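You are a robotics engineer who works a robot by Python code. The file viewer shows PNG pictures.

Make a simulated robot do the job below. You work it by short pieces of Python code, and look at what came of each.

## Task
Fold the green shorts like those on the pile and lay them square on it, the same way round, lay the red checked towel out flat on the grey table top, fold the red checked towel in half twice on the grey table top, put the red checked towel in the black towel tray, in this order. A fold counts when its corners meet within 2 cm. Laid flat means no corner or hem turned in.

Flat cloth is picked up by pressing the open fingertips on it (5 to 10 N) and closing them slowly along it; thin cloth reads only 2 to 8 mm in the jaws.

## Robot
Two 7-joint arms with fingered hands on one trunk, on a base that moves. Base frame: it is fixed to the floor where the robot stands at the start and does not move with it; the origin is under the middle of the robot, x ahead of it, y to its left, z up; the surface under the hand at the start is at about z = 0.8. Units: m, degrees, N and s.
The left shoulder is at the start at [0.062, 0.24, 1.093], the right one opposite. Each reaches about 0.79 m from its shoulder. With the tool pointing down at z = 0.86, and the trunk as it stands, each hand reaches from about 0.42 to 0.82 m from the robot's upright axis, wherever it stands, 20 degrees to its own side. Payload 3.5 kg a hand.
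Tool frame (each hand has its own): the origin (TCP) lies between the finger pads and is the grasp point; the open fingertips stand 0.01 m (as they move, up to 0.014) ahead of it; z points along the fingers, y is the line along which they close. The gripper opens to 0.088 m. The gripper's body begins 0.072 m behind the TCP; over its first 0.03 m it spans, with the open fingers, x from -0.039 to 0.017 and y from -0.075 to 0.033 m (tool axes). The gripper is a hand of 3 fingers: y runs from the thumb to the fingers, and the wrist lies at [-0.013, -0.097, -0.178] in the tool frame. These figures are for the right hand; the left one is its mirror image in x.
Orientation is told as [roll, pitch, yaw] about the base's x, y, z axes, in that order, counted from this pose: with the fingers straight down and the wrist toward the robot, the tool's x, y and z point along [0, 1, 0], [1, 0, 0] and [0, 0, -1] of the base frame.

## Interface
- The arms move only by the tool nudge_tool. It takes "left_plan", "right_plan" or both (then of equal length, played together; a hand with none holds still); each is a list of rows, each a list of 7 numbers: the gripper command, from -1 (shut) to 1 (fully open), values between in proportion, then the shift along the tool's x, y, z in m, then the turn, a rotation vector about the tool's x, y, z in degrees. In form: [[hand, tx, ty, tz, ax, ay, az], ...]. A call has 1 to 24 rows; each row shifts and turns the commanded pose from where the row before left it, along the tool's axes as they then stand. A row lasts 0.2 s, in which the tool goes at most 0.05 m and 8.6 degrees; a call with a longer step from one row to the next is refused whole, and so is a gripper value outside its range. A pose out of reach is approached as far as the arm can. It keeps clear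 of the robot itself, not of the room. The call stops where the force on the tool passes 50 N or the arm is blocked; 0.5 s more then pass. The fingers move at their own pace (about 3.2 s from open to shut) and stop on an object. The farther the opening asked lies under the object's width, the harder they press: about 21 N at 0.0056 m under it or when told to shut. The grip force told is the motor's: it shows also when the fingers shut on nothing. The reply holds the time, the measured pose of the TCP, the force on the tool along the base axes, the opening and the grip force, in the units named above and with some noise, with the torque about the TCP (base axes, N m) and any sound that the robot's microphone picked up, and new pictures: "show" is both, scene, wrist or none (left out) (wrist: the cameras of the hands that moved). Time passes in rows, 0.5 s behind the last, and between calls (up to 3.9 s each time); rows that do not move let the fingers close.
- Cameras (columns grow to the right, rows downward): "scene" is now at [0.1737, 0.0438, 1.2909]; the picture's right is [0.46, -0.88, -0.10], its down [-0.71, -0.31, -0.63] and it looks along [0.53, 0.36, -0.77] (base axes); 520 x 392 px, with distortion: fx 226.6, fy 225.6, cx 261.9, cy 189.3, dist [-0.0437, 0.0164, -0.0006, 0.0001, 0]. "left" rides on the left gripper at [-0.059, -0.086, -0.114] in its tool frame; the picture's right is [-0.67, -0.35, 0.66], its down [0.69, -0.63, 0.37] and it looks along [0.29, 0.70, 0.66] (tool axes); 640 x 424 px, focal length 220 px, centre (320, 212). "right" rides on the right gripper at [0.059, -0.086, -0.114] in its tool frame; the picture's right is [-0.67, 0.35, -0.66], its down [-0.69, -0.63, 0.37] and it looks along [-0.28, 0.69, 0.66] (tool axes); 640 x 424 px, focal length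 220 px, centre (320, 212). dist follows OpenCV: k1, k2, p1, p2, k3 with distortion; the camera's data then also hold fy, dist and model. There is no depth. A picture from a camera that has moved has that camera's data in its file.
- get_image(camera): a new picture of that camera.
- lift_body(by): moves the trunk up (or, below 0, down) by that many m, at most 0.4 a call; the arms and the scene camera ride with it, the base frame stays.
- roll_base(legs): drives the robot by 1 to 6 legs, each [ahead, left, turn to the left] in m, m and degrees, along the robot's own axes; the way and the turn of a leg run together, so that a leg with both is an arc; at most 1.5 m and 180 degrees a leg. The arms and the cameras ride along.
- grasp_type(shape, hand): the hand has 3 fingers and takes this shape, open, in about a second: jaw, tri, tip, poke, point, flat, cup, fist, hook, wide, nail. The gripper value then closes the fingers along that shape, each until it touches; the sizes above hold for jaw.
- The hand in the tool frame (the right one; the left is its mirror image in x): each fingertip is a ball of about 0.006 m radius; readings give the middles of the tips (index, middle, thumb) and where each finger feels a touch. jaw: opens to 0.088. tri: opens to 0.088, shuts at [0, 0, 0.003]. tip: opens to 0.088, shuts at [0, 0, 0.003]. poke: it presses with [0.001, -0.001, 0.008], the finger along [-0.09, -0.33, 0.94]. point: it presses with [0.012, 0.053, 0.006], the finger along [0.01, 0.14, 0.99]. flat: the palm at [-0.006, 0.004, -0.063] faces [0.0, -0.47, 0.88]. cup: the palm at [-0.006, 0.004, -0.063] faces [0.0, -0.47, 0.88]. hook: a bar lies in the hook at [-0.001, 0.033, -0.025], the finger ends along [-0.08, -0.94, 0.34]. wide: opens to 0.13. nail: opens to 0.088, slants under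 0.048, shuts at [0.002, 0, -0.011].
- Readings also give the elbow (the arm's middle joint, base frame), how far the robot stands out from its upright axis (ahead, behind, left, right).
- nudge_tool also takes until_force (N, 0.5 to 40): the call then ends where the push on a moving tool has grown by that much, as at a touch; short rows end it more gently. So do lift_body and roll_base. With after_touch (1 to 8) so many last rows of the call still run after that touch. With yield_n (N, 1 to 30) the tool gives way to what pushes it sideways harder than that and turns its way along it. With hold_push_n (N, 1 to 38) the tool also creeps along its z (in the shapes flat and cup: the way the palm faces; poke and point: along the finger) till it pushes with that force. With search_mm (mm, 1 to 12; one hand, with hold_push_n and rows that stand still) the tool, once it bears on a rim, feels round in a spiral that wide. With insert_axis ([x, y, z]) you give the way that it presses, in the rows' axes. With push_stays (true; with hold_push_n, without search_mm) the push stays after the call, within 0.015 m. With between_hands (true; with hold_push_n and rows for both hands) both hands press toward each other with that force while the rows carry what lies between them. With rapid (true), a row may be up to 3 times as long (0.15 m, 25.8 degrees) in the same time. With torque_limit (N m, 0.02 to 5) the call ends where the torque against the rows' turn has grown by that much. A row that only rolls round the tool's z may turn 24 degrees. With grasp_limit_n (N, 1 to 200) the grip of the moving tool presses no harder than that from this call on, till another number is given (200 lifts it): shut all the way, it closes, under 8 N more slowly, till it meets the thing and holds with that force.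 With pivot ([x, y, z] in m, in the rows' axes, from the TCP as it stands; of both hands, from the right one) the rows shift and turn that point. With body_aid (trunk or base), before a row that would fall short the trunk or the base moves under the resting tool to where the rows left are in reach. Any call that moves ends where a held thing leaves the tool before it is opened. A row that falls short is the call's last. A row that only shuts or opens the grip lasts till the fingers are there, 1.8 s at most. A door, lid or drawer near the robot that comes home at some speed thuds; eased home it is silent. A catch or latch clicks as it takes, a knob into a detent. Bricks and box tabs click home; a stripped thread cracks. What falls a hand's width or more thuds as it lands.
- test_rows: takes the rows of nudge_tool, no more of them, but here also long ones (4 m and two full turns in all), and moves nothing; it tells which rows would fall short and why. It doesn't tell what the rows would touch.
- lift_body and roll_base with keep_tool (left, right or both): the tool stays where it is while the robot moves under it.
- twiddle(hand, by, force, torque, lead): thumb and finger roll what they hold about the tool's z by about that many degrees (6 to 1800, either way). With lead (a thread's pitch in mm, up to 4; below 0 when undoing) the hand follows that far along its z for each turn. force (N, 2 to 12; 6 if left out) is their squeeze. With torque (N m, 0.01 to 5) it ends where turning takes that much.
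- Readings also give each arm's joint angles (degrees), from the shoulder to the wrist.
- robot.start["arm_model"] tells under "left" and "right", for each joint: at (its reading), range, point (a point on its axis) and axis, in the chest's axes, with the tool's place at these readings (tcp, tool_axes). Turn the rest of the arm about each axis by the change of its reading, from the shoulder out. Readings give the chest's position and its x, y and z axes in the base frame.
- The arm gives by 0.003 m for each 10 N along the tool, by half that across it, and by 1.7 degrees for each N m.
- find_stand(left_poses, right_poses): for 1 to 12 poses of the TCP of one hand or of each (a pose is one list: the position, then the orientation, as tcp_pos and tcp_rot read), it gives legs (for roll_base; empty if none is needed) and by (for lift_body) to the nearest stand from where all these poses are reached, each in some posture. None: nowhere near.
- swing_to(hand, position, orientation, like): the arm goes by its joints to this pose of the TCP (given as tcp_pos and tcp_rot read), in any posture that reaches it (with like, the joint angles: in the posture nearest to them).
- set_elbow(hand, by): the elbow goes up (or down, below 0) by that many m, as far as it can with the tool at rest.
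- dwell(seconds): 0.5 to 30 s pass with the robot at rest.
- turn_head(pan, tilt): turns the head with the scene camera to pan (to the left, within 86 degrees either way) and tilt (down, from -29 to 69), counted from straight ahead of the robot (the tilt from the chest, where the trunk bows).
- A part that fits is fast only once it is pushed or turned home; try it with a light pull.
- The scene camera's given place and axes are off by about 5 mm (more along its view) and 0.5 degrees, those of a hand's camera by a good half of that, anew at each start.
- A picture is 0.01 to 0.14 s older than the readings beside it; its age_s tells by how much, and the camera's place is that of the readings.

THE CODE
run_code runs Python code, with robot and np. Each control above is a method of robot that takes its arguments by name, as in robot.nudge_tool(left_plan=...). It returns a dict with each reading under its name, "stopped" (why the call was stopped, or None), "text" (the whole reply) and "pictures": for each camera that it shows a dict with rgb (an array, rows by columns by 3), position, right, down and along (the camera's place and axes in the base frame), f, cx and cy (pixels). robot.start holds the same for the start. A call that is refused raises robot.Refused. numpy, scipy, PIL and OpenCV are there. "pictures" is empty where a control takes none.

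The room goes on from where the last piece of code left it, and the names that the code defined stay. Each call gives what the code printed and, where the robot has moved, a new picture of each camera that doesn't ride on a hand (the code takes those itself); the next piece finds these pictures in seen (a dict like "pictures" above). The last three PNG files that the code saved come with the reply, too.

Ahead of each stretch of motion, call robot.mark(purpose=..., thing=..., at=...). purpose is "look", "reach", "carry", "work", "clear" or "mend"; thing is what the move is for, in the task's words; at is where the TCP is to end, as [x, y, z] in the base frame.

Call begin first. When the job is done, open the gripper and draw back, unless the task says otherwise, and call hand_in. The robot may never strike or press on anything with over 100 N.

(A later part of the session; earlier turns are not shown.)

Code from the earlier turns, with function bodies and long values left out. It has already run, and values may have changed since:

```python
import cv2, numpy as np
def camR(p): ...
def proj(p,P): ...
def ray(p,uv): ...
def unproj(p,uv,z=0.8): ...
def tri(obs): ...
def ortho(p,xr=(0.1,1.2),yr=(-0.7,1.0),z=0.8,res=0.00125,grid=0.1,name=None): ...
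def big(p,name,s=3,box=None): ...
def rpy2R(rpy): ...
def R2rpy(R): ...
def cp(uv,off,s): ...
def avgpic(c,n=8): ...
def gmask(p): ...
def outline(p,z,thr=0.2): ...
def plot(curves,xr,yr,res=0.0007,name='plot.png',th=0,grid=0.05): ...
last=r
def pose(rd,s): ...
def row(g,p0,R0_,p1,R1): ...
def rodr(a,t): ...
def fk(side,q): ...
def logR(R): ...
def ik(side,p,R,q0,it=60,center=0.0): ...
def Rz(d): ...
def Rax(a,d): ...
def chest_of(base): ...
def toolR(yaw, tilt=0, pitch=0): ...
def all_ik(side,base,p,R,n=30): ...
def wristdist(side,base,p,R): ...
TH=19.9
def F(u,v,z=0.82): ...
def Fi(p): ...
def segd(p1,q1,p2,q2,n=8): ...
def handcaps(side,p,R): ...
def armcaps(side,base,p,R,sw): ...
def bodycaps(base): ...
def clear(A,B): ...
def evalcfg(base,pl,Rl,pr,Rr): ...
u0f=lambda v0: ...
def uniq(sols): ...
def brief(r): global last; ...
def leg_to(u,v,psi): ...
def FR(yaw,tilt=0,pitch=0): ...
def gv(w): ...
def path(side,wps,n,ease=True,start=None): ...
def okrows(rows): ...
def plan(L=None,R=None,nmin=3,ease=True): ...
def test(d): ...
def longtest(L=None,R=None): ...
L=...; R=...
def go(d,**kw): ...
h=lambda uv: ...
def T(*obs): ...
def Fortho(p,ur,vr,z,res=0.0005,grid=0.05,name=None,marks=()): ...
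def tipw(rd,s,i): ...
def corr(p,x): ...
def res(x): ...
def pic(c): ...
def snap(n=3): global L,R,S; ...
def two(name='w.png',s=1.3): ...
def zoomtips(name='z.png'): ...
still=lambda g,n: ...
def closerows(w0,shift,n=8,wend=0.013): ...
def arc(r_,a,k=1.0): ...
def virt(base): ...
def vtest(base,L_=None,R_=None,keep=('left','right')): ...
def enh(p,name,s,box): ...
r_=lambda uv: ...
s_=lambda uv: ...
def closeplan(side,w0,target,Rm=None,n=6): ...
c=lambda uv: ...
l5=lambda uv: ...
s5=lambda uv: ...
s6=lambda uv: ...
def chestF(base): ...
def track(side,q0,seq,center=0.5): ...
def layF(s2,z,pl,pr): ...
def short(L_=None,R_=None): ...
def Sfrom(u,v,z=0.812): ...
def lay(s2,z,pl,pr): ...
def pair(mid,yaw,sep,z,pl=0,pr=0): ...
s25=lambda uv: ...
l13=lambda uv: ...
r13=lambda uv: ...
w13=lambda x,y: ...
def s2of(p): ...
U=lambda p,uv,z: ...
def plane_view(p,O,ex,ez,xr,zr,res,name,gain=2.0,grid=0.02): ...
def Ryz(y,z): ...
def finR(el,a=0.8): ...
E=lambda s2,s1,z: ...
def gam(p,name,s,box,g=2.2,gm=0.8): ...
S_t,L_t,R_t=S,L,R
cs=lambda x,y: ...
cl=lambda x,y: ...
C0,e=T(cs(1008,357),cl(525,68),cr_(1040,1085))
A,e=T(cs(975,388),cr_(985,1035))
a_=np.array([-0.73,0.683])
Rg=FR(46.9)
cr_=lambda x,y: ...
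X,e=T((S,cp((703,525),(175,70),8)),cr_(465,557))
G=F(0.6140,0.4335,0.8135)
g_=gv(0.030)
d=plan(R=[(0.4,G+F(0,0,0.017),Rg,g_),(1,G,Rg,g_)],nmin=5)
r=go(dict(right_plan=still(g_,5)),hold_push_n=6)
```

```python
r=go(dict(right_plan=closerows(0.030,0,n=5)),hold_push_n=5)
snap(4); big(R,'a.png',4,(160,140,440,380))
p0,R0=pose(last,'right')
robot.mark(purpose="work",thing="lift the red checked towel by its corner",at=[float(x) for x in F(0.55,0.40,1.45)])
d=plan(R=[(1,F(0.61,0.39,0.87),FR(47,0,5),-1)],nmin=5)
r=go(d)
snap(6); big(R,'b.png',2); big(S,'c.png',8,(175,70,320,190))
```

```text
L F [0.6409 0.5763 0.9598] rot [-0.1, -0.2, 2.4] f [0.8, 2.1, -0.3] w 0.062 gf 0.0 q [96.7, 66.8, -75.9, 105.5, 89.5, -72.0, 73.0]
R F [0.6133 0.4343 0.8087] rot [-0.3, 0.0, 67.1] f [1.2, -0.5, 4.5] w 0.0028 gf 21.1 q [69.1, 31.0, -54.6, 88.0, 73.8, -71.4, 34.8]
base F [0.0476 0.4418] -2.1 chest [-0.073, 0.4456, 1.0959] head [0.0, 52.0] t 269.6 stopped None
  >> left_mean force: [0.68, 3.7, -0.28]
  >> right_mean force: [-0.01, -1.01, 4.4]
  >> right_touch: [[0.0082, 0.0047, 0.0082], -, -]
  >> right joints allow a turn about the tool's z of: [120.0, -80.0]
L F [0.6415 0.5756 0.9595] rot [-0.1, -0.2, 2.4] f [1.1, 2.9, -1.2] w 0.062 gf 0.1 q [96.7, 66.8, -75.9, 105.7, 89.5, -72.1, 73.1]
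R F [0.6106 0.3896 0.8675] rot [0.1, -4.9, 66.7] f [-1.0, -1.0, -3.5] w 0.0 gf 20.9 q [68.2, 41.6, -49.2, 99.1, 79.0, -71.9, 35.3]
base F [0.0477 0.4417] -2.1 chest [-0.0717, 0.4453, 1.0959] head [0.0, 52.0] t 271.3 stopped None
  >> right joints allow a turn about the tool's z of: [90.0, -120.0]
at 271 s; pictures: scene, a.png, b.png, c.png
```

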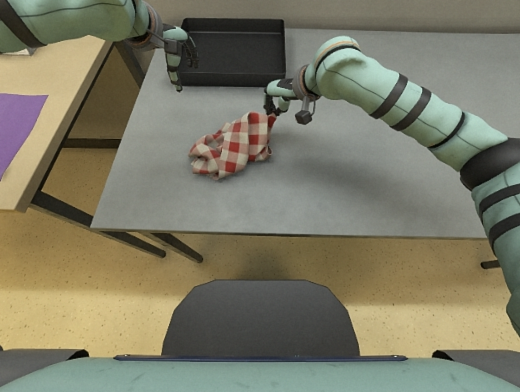

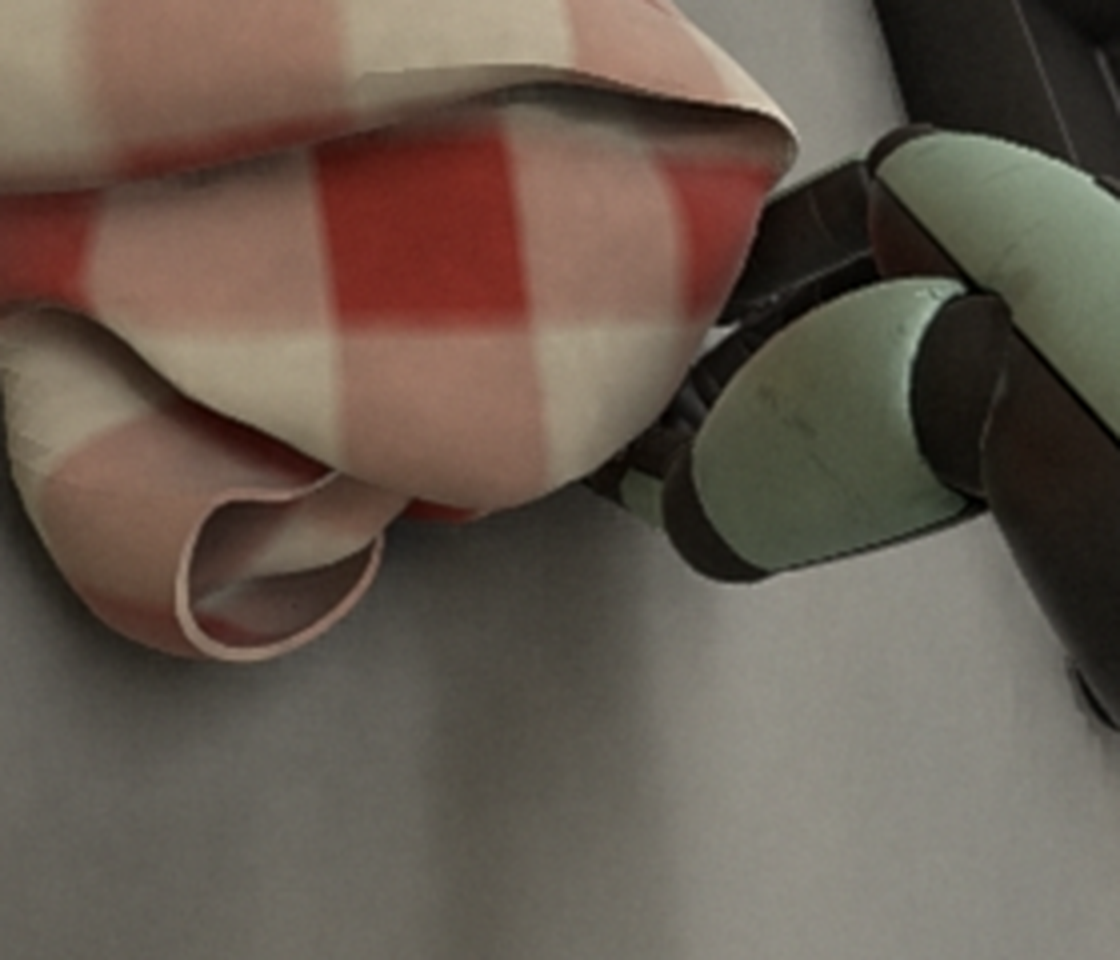

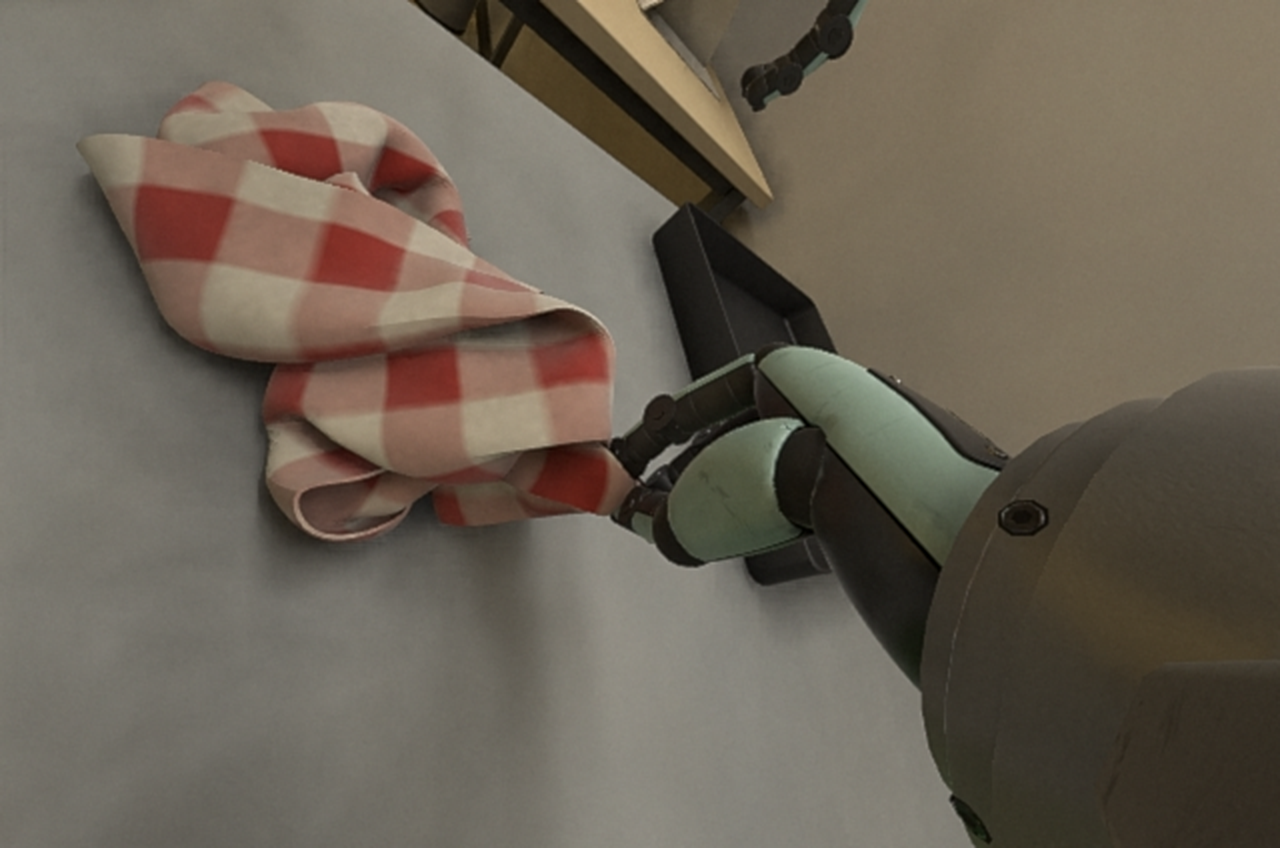

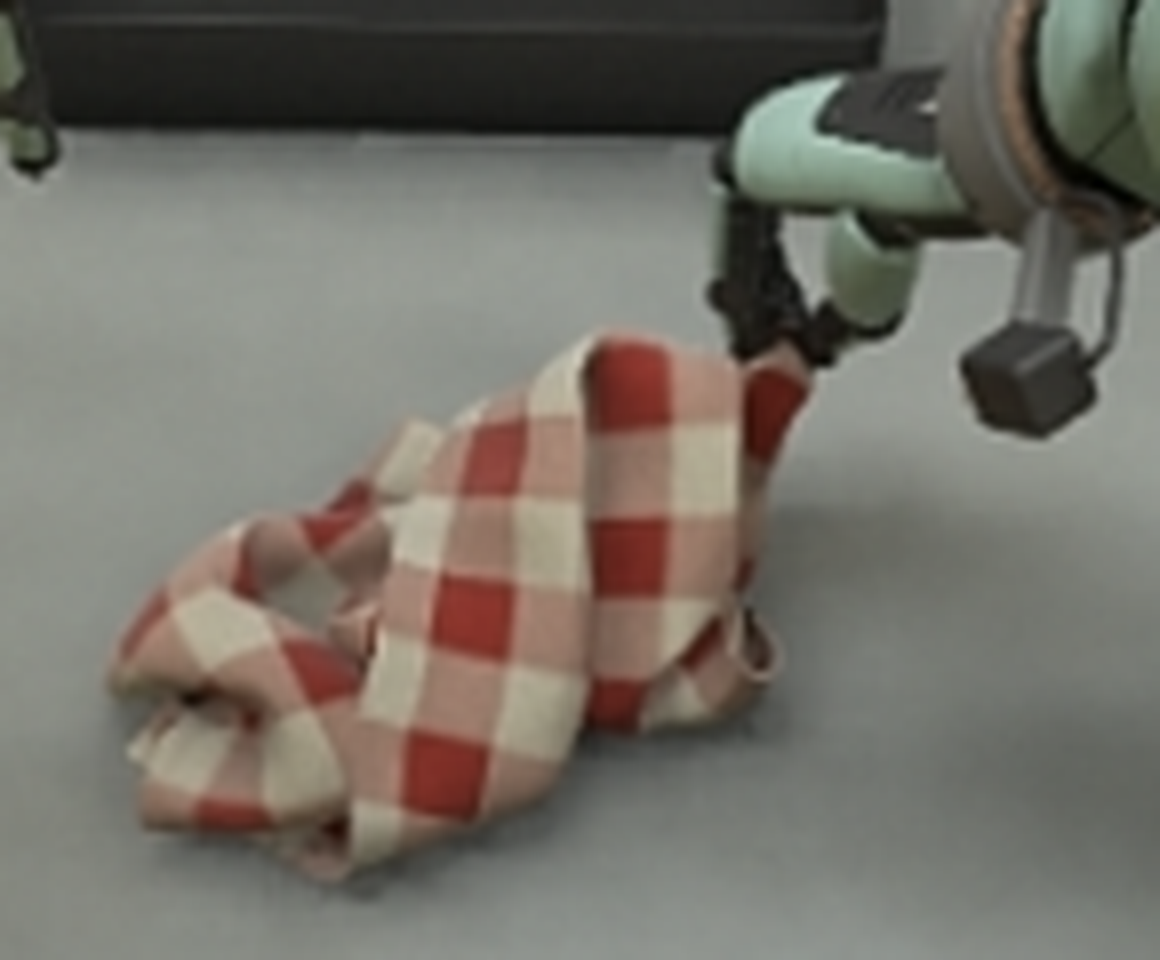

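```python
d=plan(R=[(0.35,F(0.59,0.385,1.08),FR(42,0,12),-1),(1,F(0.55,0.36,1.45),FR(30,0,35),-1)],L=[(0.35,F(0.58,0.65,0.99),FR(-28,0,10),gv(0.06)),(1,F(0.53,0.66,1.0),FR(-45,0,30),gv(0.06))],nmin=22)
t=robot.test_rows(**d); print(len(d['right_plan']),t['text'].split('\n')[0:2])
if 'every row' in t['text']:
    r=go(d)
    r=robot.turn_head(pan=-5,tilt=22); brief(r)
    snap(3); big(S,'s.png',2.5); two()
```

```text
22 ['every row is in reach', 'left fingertips at the last pose, as now bent (base frame): [[0.301, 0.783, 1.015], [0.307, 0.795, 1.015], [0.246, 0.814, 0.979]]']
L F [0.5298 0.66   1.0004] rot [0.1, -29.9, -25.2] f [-0.1, 3.9, 0.5] w 0.062 gf 0.0 q [76.0, 110.0, -71.4, 133.3, 107.0, -6.7, -5.2]
R F [0.55   0.3586 1.4492] rot [0.2, -35.2, 49.8] f [1.0, -1.1, -2.2] w 0.0 gf 20.6 q [130.9, 51.6, -36.0, 74.6, 108.3, -101.3, 58.8]
base F [0.0477 0.4417] -2.2 chest [-0.0728, 0.4457, 1.0954] head [0.0, 52.0] t 276.9 stopped None
  >> left joints allow a turn about the tool's z of: [0.0, 0.0]
  >> right joints allow a turn about the tool's z of: [100.0, -60.0]
L F [0.5299 0.6599 1.0003] rot [0.1, -29.9, -25.2] f [-0.2, 3.7, 0.5] w 0.062 gf 0.1 q [76.0, 110.0, -71.4, 133.3, 107.0, -6.7, -5.2]
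R F [0.5501 0.3587 1.4492] rot [0.2, -35.2, 49.8] f [1.0, -1.0, -2.3] w 0.0 gf 21.4 q [130.9, 51.5, -36.0, 74.5, 108.3, -101.3, 58.8]
base F [0.0477 0.4417] -2.2 chest [-0.0728, 0.4458, 1.0954] head [-5.0, 22.1] t 278.2 stopped None
at 278 s; pictures: scene, s.png, w.png
```

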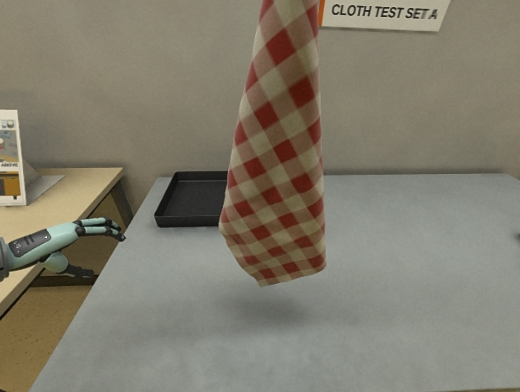

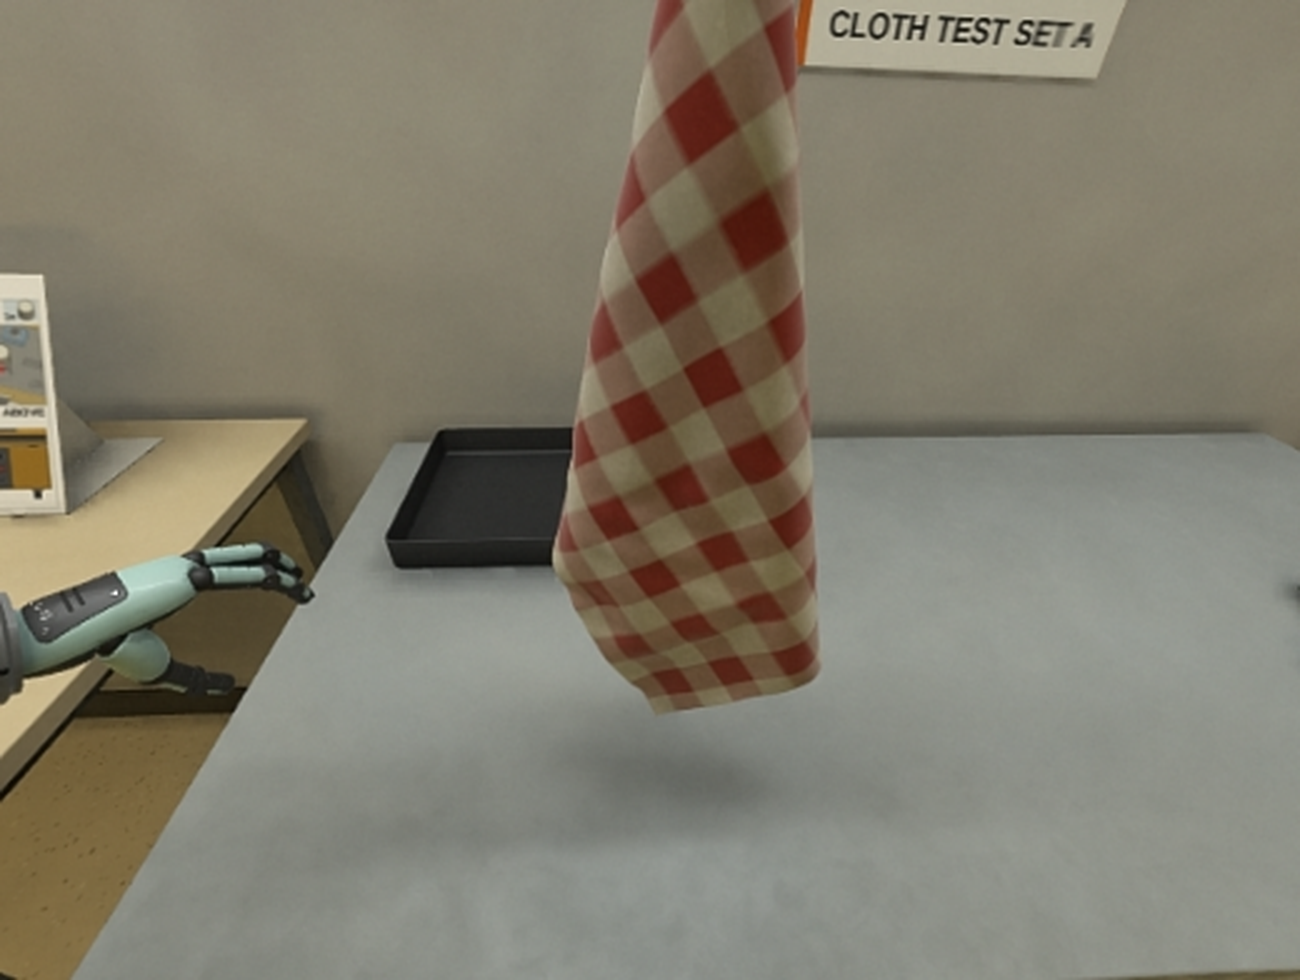

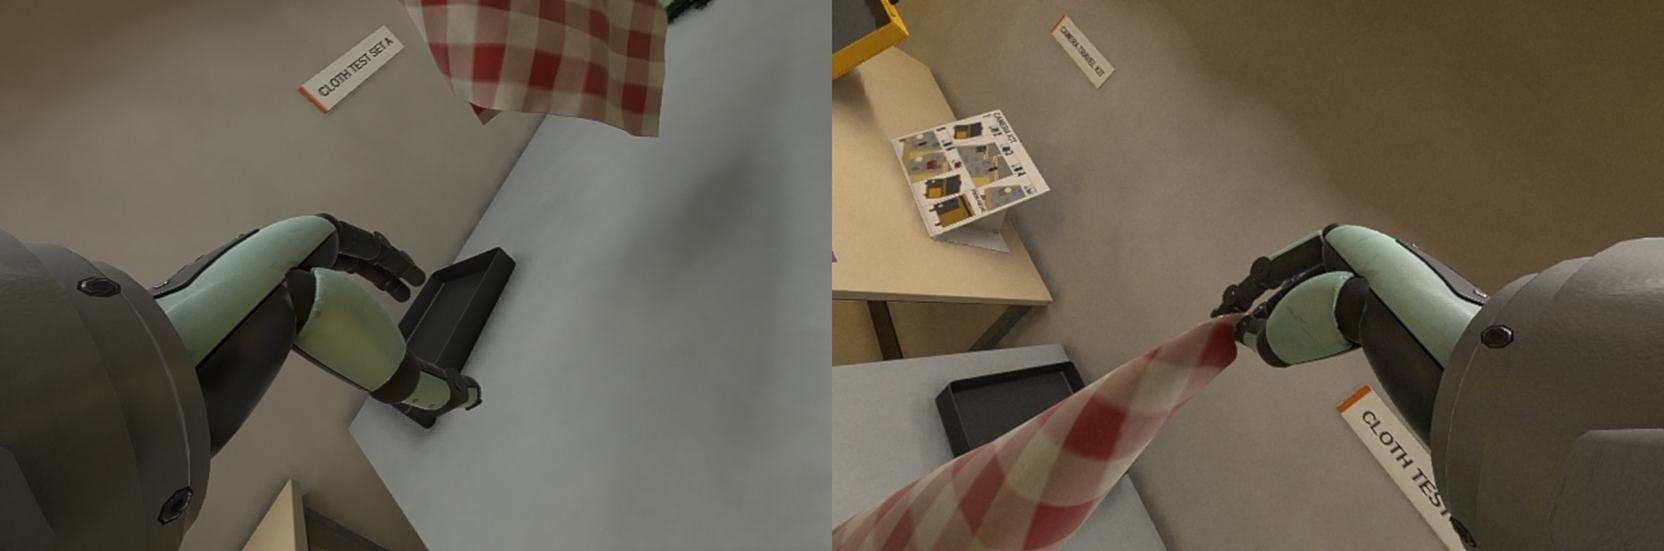

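```python
snap(2); big(S,'a.png',4,(190,0,350,300)); big(L,'b.png',5,(290,0,540,130)); big(R,'c.png',3,(0,180,400,424))
h25=lambda x,y:cp((x,y),(0,0),2.5)
X,e=T((S,h25(657,713)),(L,w13(659,136))); print('bottom',X,e,np.linalg.norm(F(*X)-pose(last,'right')[0]))
print(S['age_s'] if 'age_s' in S else None)
```

```text
bottom [0.4977 0.385  0.9104] [0.001, 0.001] 0.5419853085502971
0.033
at 283 s; pictures: a.png, b.png, c.png
```

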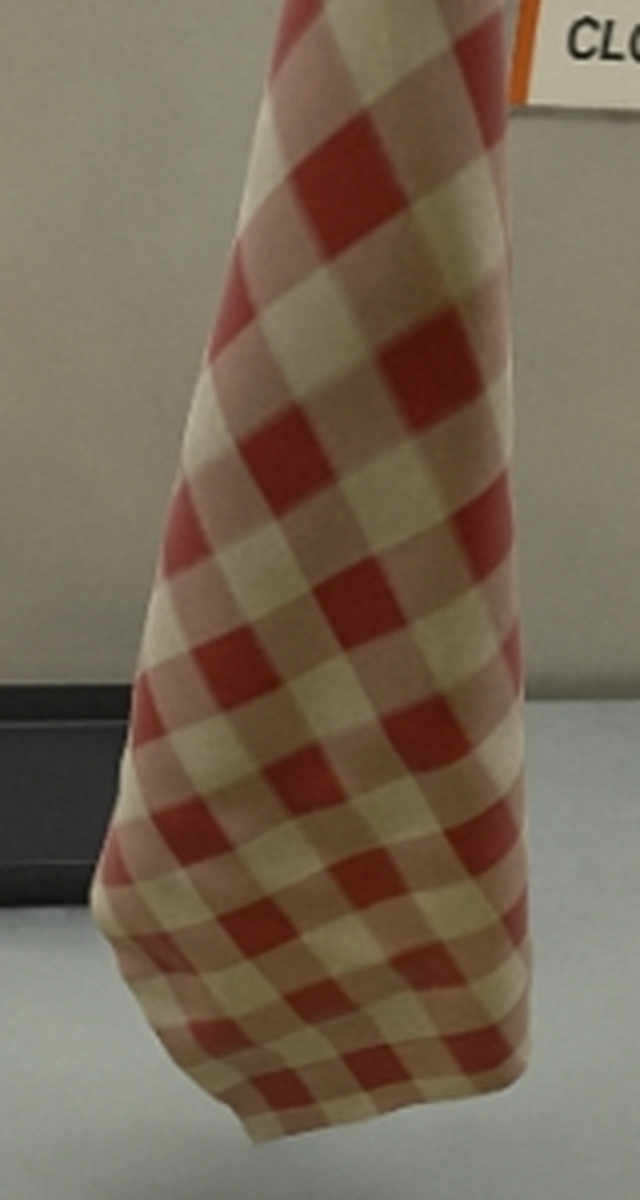

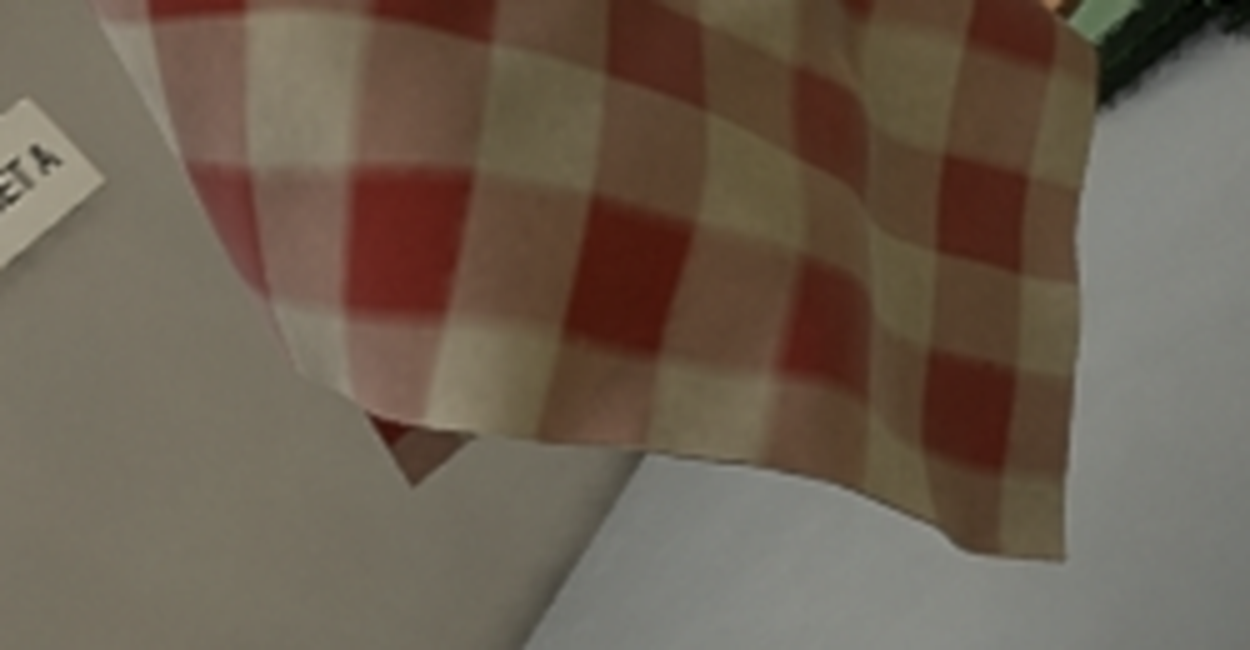

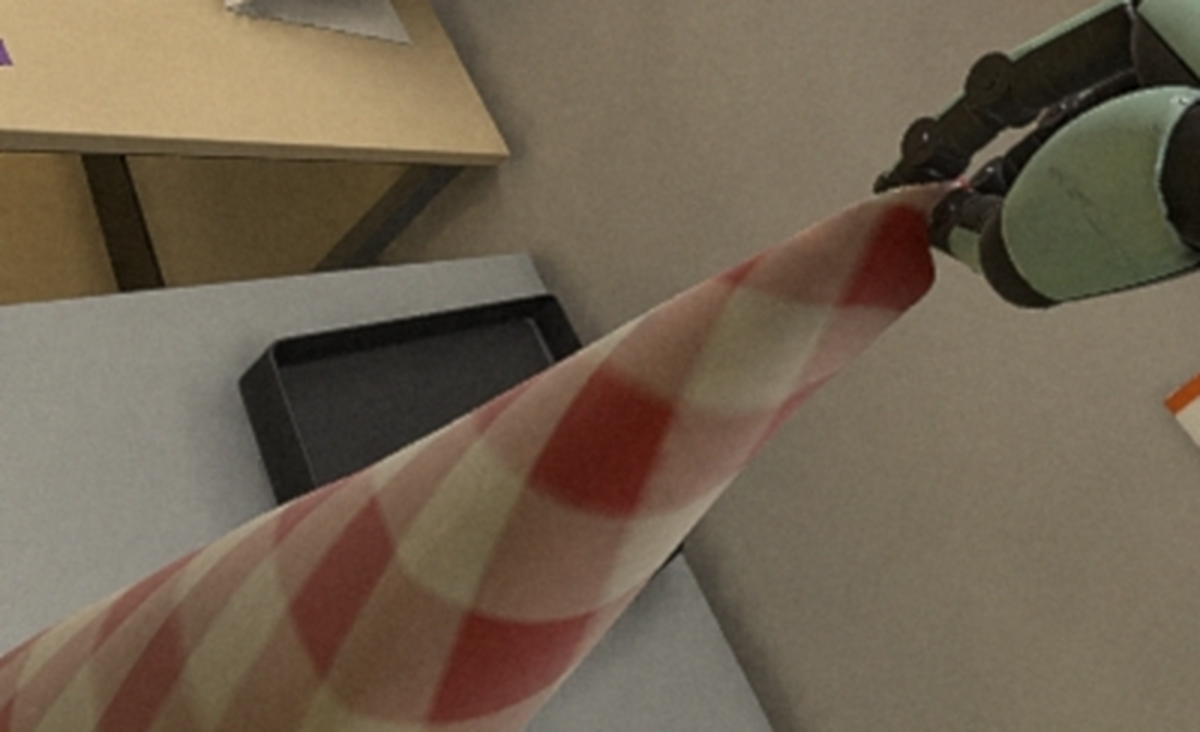

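```python
robot.mark(purpose="reach",thing="second corner of the red checked towel",at=[float(x) for x in F(0.54,0.45,1.08)])
d=plan(R=[(1,F(0.49,0.36,1.39),FR(110,-30,10),-1)],L=[(1,F(0.60,0.62,1.06),FR(-35,-65,0),gv(0.06))],nmin=14)
t=robot.test_rows(**d); print(len(d['right_plan']),t['text'].split('\n')[0:2])
if 'every row' in t['text']:
    r=go(d)
    snap(1); big(S,'s.png',2.5); two()
```

```text
14 ['every row is in reach', 'left fingertips at the last pose, as now bent (base frame): [[0.387, 0.774, 1.063], [0.389, 0.779, 1.051], [0.317, 0.795, 1.059]]']
L F [0.6005 0.6206 1.0595] rot [-65.2, -0.1, -15.1] f [1.7, 2.9, -2.6] w 0.062 gf 0.0 q [64.1, 68.1, -33.4, 81.2, 163.7, -81.1, 32.4]
R F [0.4904 0.36   1.3903] rot [-29.7, -10.3, 129.9] f [0.1, -1.4, -2.0] w 0.0 gf 21.0 q [123.7, 44.8, -21.5, 64.0, 156.8, -126.6, 0.4]
base F [0.0477 0.4417] -2.2 chest [-0.072, 0.446, 1.0967] head [-5.0, 22.1] t 285.8 stopped None
  >> left joints allow a turn about the tool's z of: [40.0, -80.0]
  >> right joints allow a turn about the tool's z of: [170.0, -10.0]
at 286 s; pictures: scene, s.png, w.png
```

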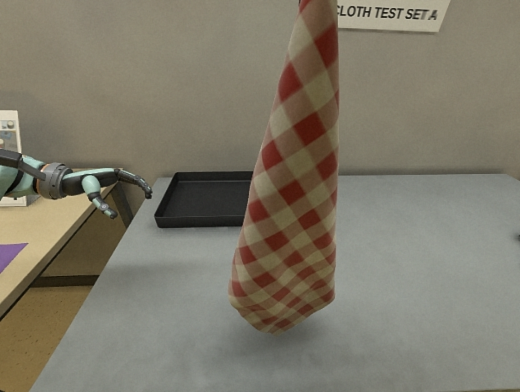

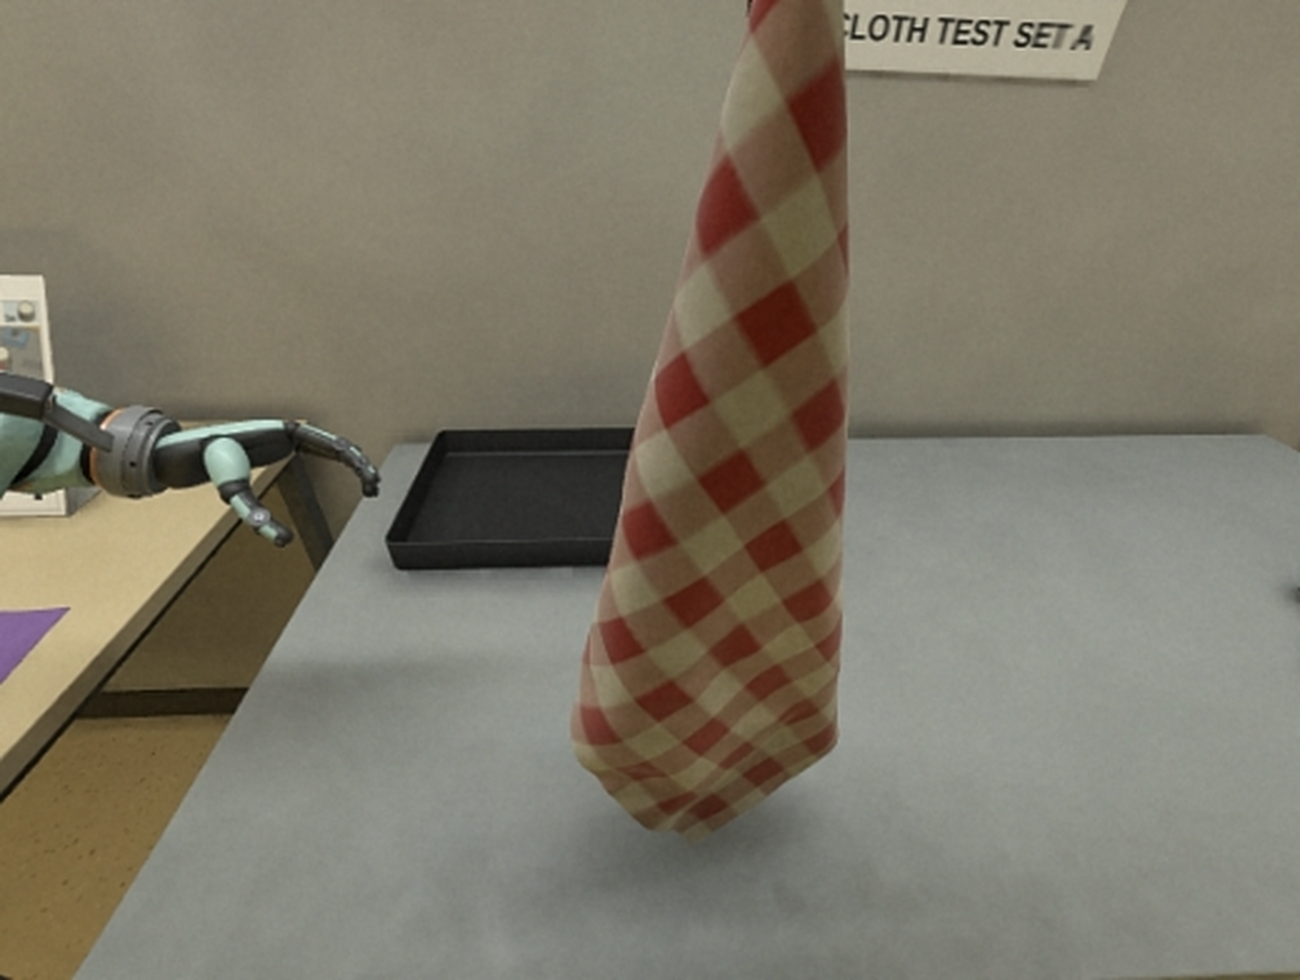

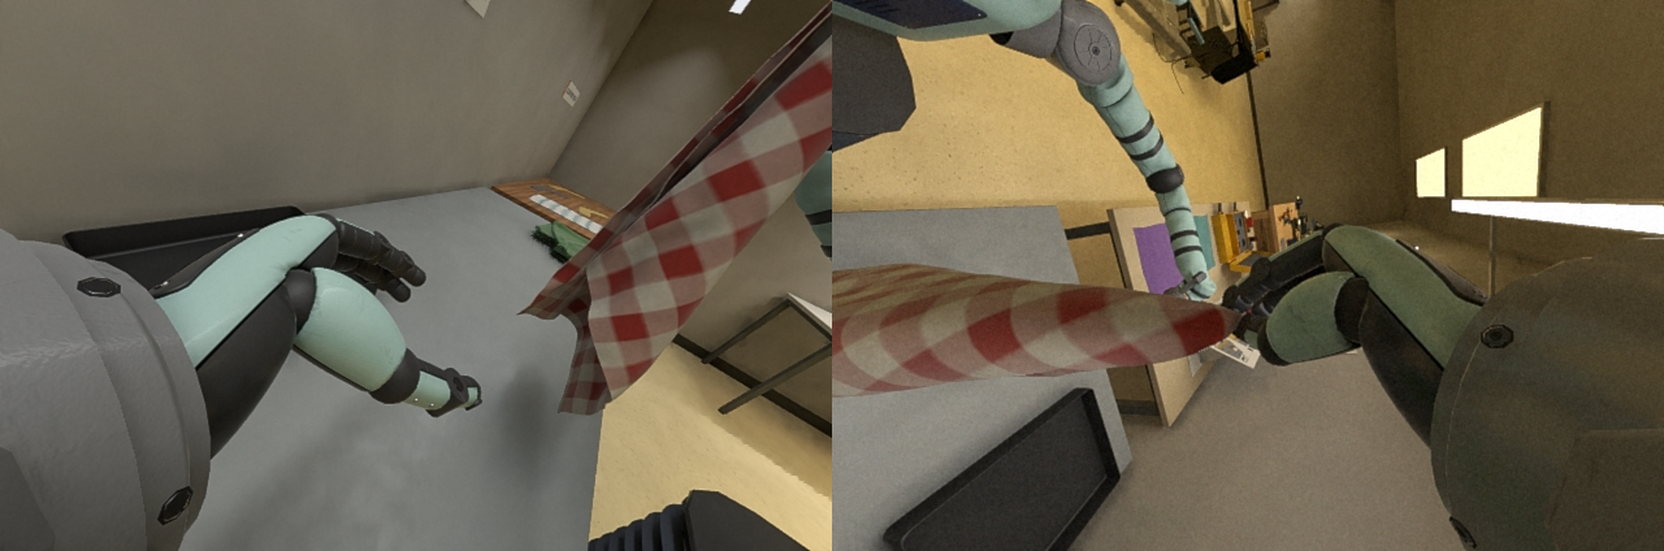

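```python
snap(4)
gam(L,'a.png',4.5,(380,0,640,330),1.7); big(S,'b.png',4,(200,0,370,350))
print(Fi(L['position']),Fi(R['position']))
plane_view(L,(0,0.38,0),(1,0,0),(0,0,1),(0.68,0.36),(0.82,1.30),0.0004,'c.png',gain=1.8,grid=0.04)
```

```text
[0.5766 0.7337 1.1578] [0.4202 0.2285 1.4469]
at 290 s; pictures: a.png, b.png, c.png
```

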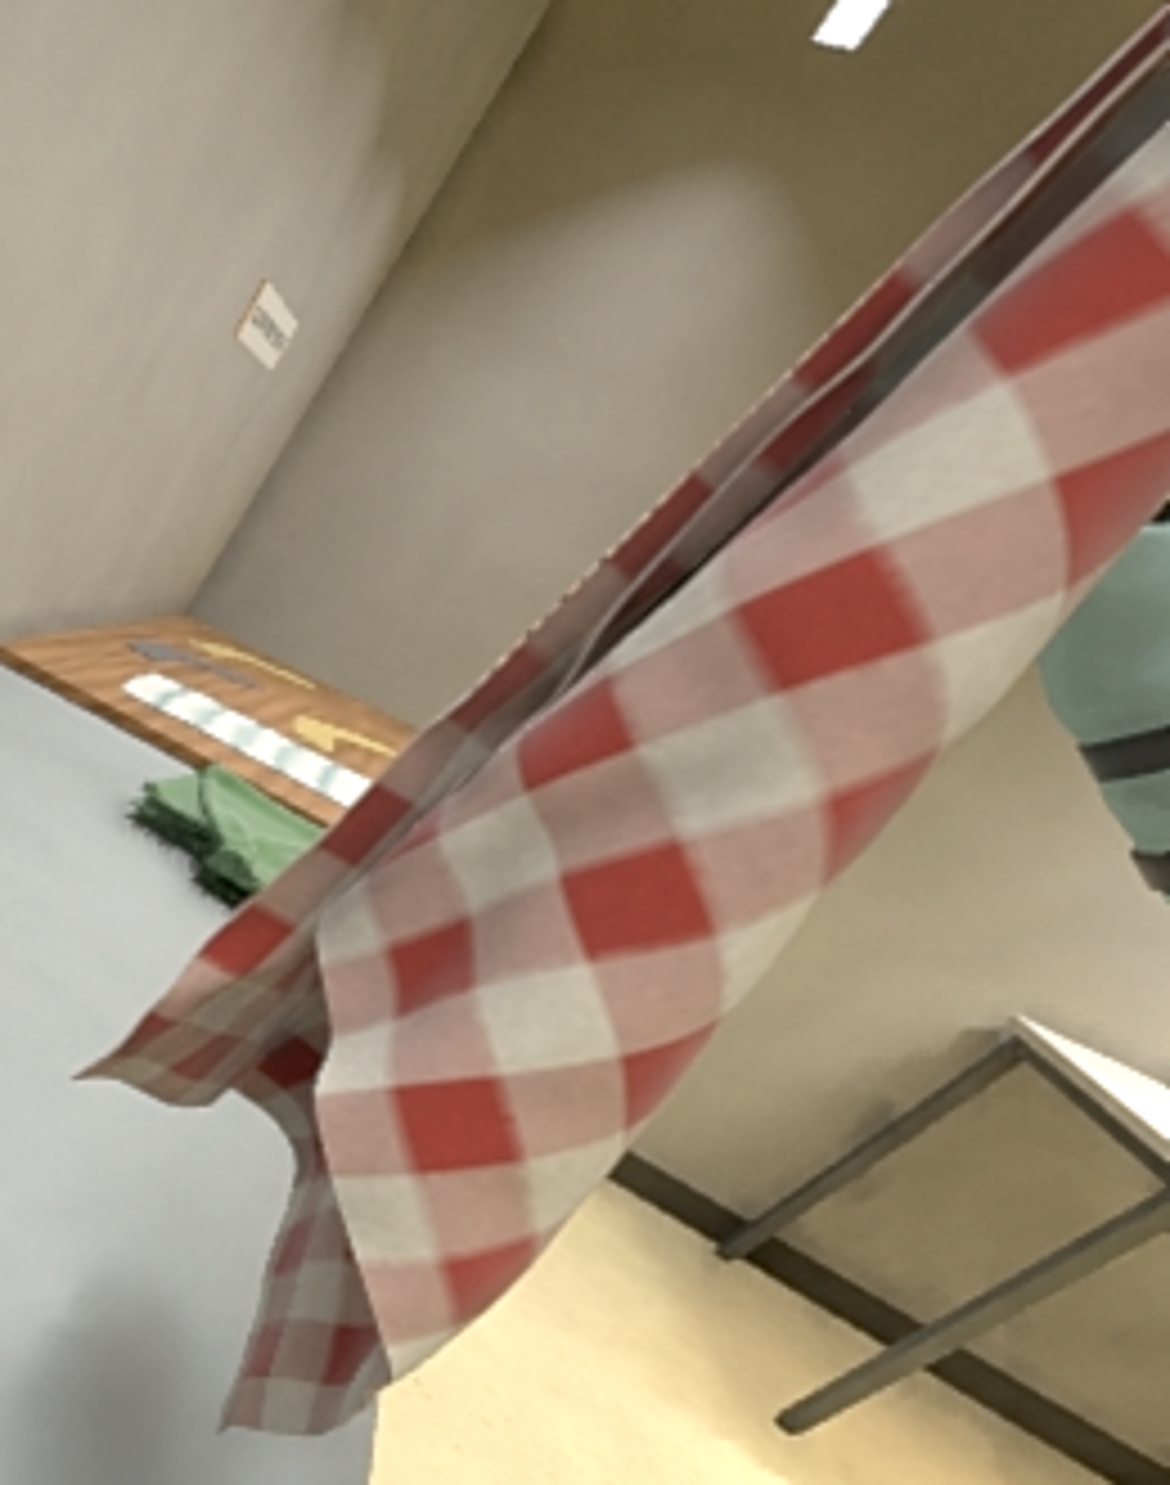

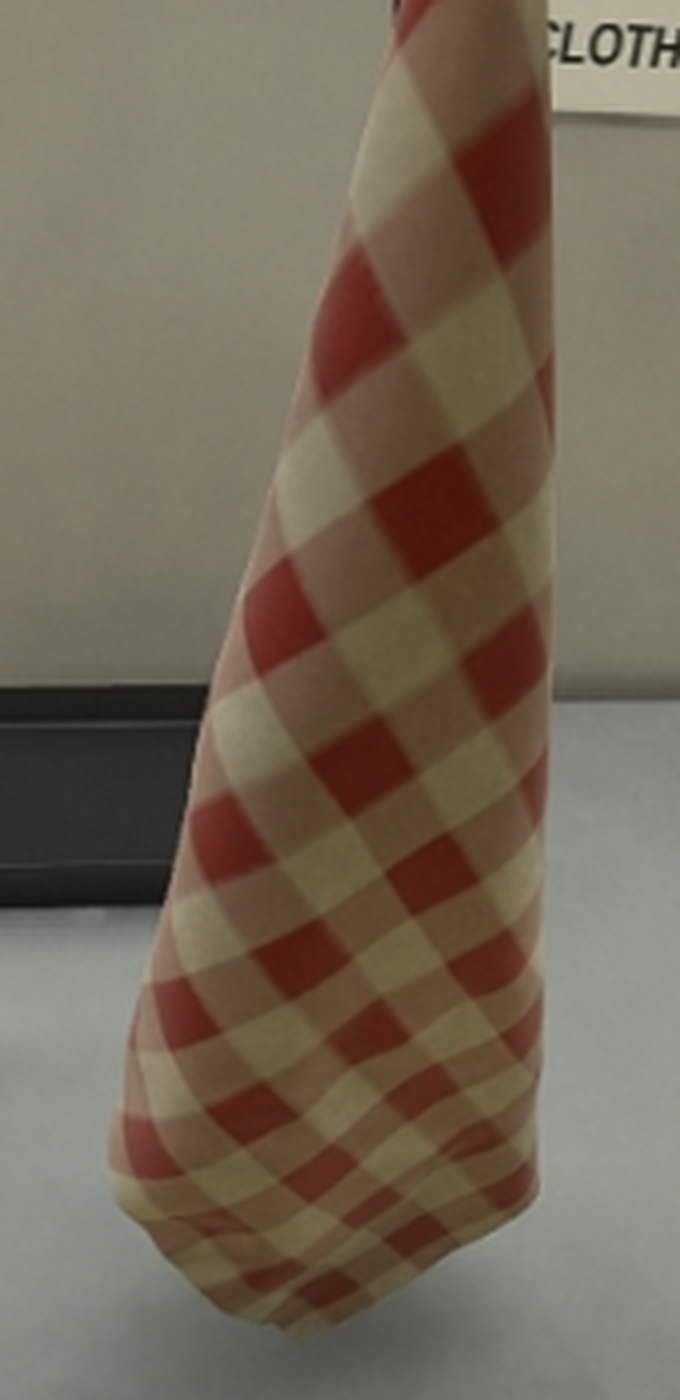

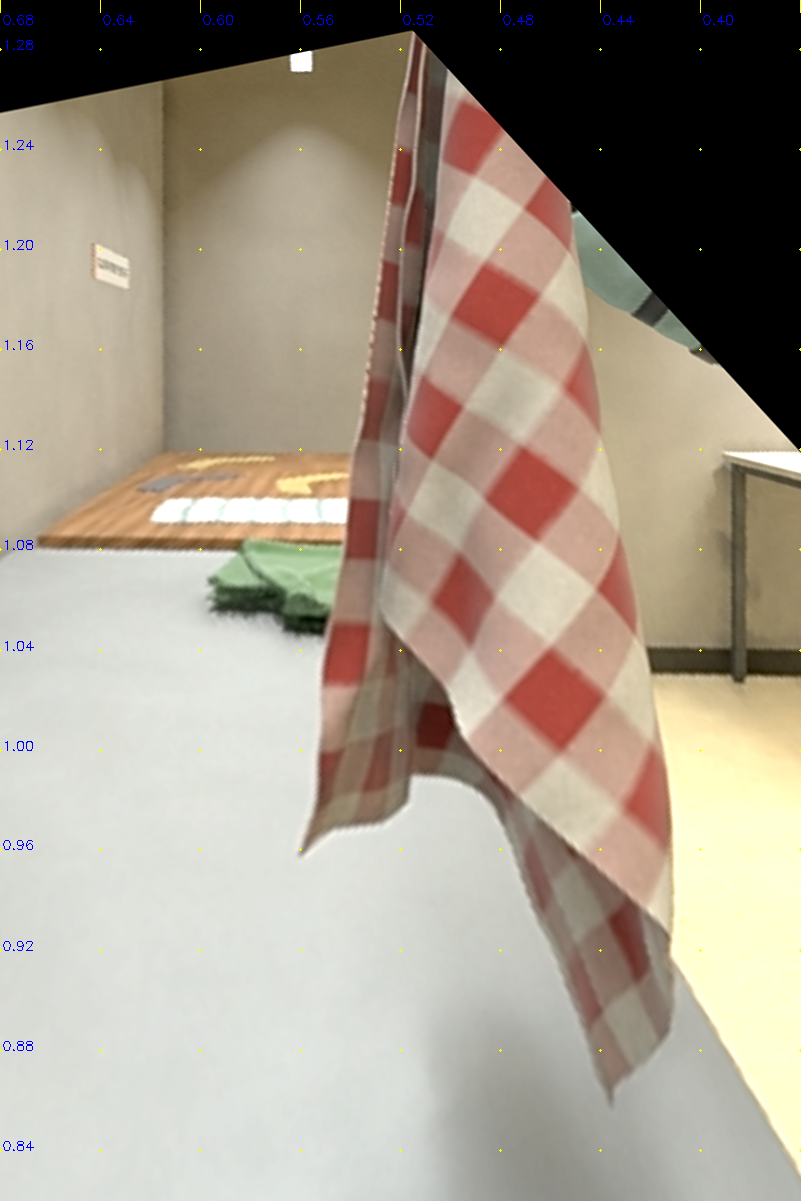

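```python
print(last['left_elbow'] if 'left_elbow' in last else [l for l in last['text'].split('\n') if 'elbow' in l])
cl=lambda x,y:(L,cp((x,y),(380,0),4.5))
La=L; ray_L=cl(74,1078)
D_=Fi(ray(L,ray_L[1])[0]); o=Fi(L['position'])
for v in (0.33,0.36,0.39,0.42): P=o+D_*(v-o[1])/D_[1]; print(P.round(3),np.linalg.norm(F(*P)-pose(last,'right')[0]).round(3))
for yaw,tilt in [(-20,-100),(-20,-90),(-30,-90),(-10,-90),(-20,-80)]:
    Rg=FR(yaw,tilt); G=F(0.555,0.37,0.97)
    print(yaw,tilt,short([(G-Rg[:,2]*0.09,Rg),(G,Rg),(F(0.60,0.55,1.08),FR(-10,-55,10)),(F(0.62,0.66,1.18),FR(0,-25,30))]))
print(short(None,[(F(0.55,0.30,1.3),FR(150,-35,-20)),(F(0.60,0.25,1.22),FR(190,-20,-45)),(F(0.62,0.22,1.18),FR(225,0,-65))]))
```

```text
[0.019, 0.967, 1.06]
[0.557 0.33  0.93 ] 0.466
[0.559 0.36  0.947] 0.448
[0.56  0.39  0.964] 0.433
[0.562 0.42  0.981] 0.42
-20 -100 ['every row is in reach']
-20 -90 ['every row is in reach']
-30 -90 ['every row is in reach']
-10 -90 ['every row is in reach']
-20 -80 ['every row is in reach']
['right hand : row 1, 2, 3 (row 1: joint 5 at its end (1 is at the shoulder); short by 0.091 m and 38.0 degrees']
at 294 s; pictures: scene
```

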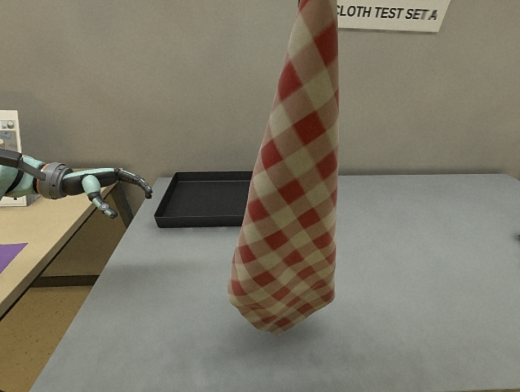

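```python
def baseF():
    b=last['robot x, y, heading']; p=Fi([b[0],b[1],0]); return (p[0],p[1],b[2]-TH)
def toch(p,Rm,base=None):
    cp_,cr=chest_of(base or baseF()); return cr.T@(np.array(p)-cp_),cr.T@Rm
def fromq(side,q,base=None):
    cp_,cr=chest_of(base or baseF()); p,Rm=fk(side,q)[:2]; return cr@p+cp_,cr@Rm
q0=np.array(last['right_joint angles'])
p,Rm=fromq('right',q0); print(Fi(p),R2rpy(Rm))
for yaw,tilt,pitch in [(225,0,-65),(210,0,-65),(200,0,-60),(200,-20,-60),(180,-30,-50),(215,20,-65)]:
    q,e=ik('right',*toch(F(0.62,0.22,1.18),FR(yaw,tilt,pitch)),[100,50,-35,80,110,-80,-130],center=0.3)
    Rf=Rz(-TH)@FR(yaw,tilt,pitch)
    print(yaw,tilt,pitch,q.round(),round(e,4),'z',Rf[:,2].round(2),'nc',(-0.64*Rf[:,1]+0.77*Rf[:,0]).round(2))
```

```text
[0.58   0.1718 1.3906] [-29.9849 -10.208  110.2239]
225 0 -65 [ 107.   53.  -44.  105.  143. -112. -127.] 0.0002 z [ 0.64  0.64 -0.42] nc [ 0.74 -0.35  0.58]
210 0 -65 [ 114.   54.  -51.  108.  138. -108. -111.] 0.0002 z [ 0.78  0.45 -0.42] nc [ 0.62 -0.53  0.58]
200 0 -60 [ 121.   53.  -59.  105.  143. -111. -100.] 0.0002 z [ 0.81  0.3  -0.5 ] nc [ 0.56 -0.61  0.55]
200 -20 -60 [ 109.   52.  -46.  100.  150. -113. -119.] 0.0002 z [ 0.65  0.6  -0.47] nc [ 0.76 -0.49  0.42]
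180 -30 -50 [ 112.   51.  -50.   95.  156. -114. -105.] 0.0003 z [ 0.66  0.5  -0.56] nc [ 0.71 -0.67  0.24]
215 20 -65 [ 124.   53.  -62.  112.  133. -109.  -95.] 0.0001 z [ 0.89  0.21 -0.4 ] nc [ 0.44 -0.57  0.69]
at 294 s; pictures: none, as the robot has not moved
```

```python
def toch(p,Rm,base=None):
    cp_,cr=chest_of(base or baseF()); return cr.T@(Fi(p)-cp_),cr.T@Rz(-TH)@Rm
def fromq(side,q,base=None):
    cp_,cr=chest_of(base or baseF()); p,Rm=fk(side,q)[:2]; return Rz(TH)@(cr@p+cp_),Rz(TH)@cr@Rm
La=avgpic('left',4); gam(La,'c.png',4.5,(380,0,640,330),1.7)
Rg=FR(-22,-92); G=F(0.555,0.375,0.972)
d=plan(L=[(1,G-Rg[:,2]*0.10+F(0.01,0,0),Rg,gv(0.06))],nmin=9)
t=robot.test_rows(**d); print(len(d['left_plan']),t['text'].split('\n')[0:2])
if 'every row' in t['text']:
    r=go(d); print(Fi(r['left_elbow']))
    snap(4); gam(L,'a.png',2.5,(0,0,640,424),1.6); big(S,'b.png',3,(100,100,400,392))
```

```text
9 ['every row is in reach', 'left fingertips at the last pose, as now bent (base frame): [[0.443, 0.641, 0.974], [0.443, 0.64, 0.96], [0.37, 0.643, 0.969]]']
L F [0.6029 0.4675 0.9684] rot [-92.1, 0.1, -1.9] f [1.6, 2.3, -2.3] w 0.062 gf 0.0 q [44.0, 36.3, -22.5, 90.8, 133.2, -48.6, 35.6]
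R F [0.4902 0.3591 1.3903] rot [-29.7, -10.3, 129.8] f [0.5, -1.0, -1.8] w 0.0 gf 21.0 q [124.0, 44.8, -21.6, 63.8, 156.9, -126.7, 0.5]
base F [0.0477 0.4417] -2.2 chest [-0.0718, 0.4454, 1.0959] head [-5.0, 22.1] t 301.6 stopped None
  >> left joints allow a turn about the tool's z of: [80.0, -110.0]
[0.333  0.8111 0.896 ]
at 302 s; pictures: scene, c.png, a.png, b.png
```

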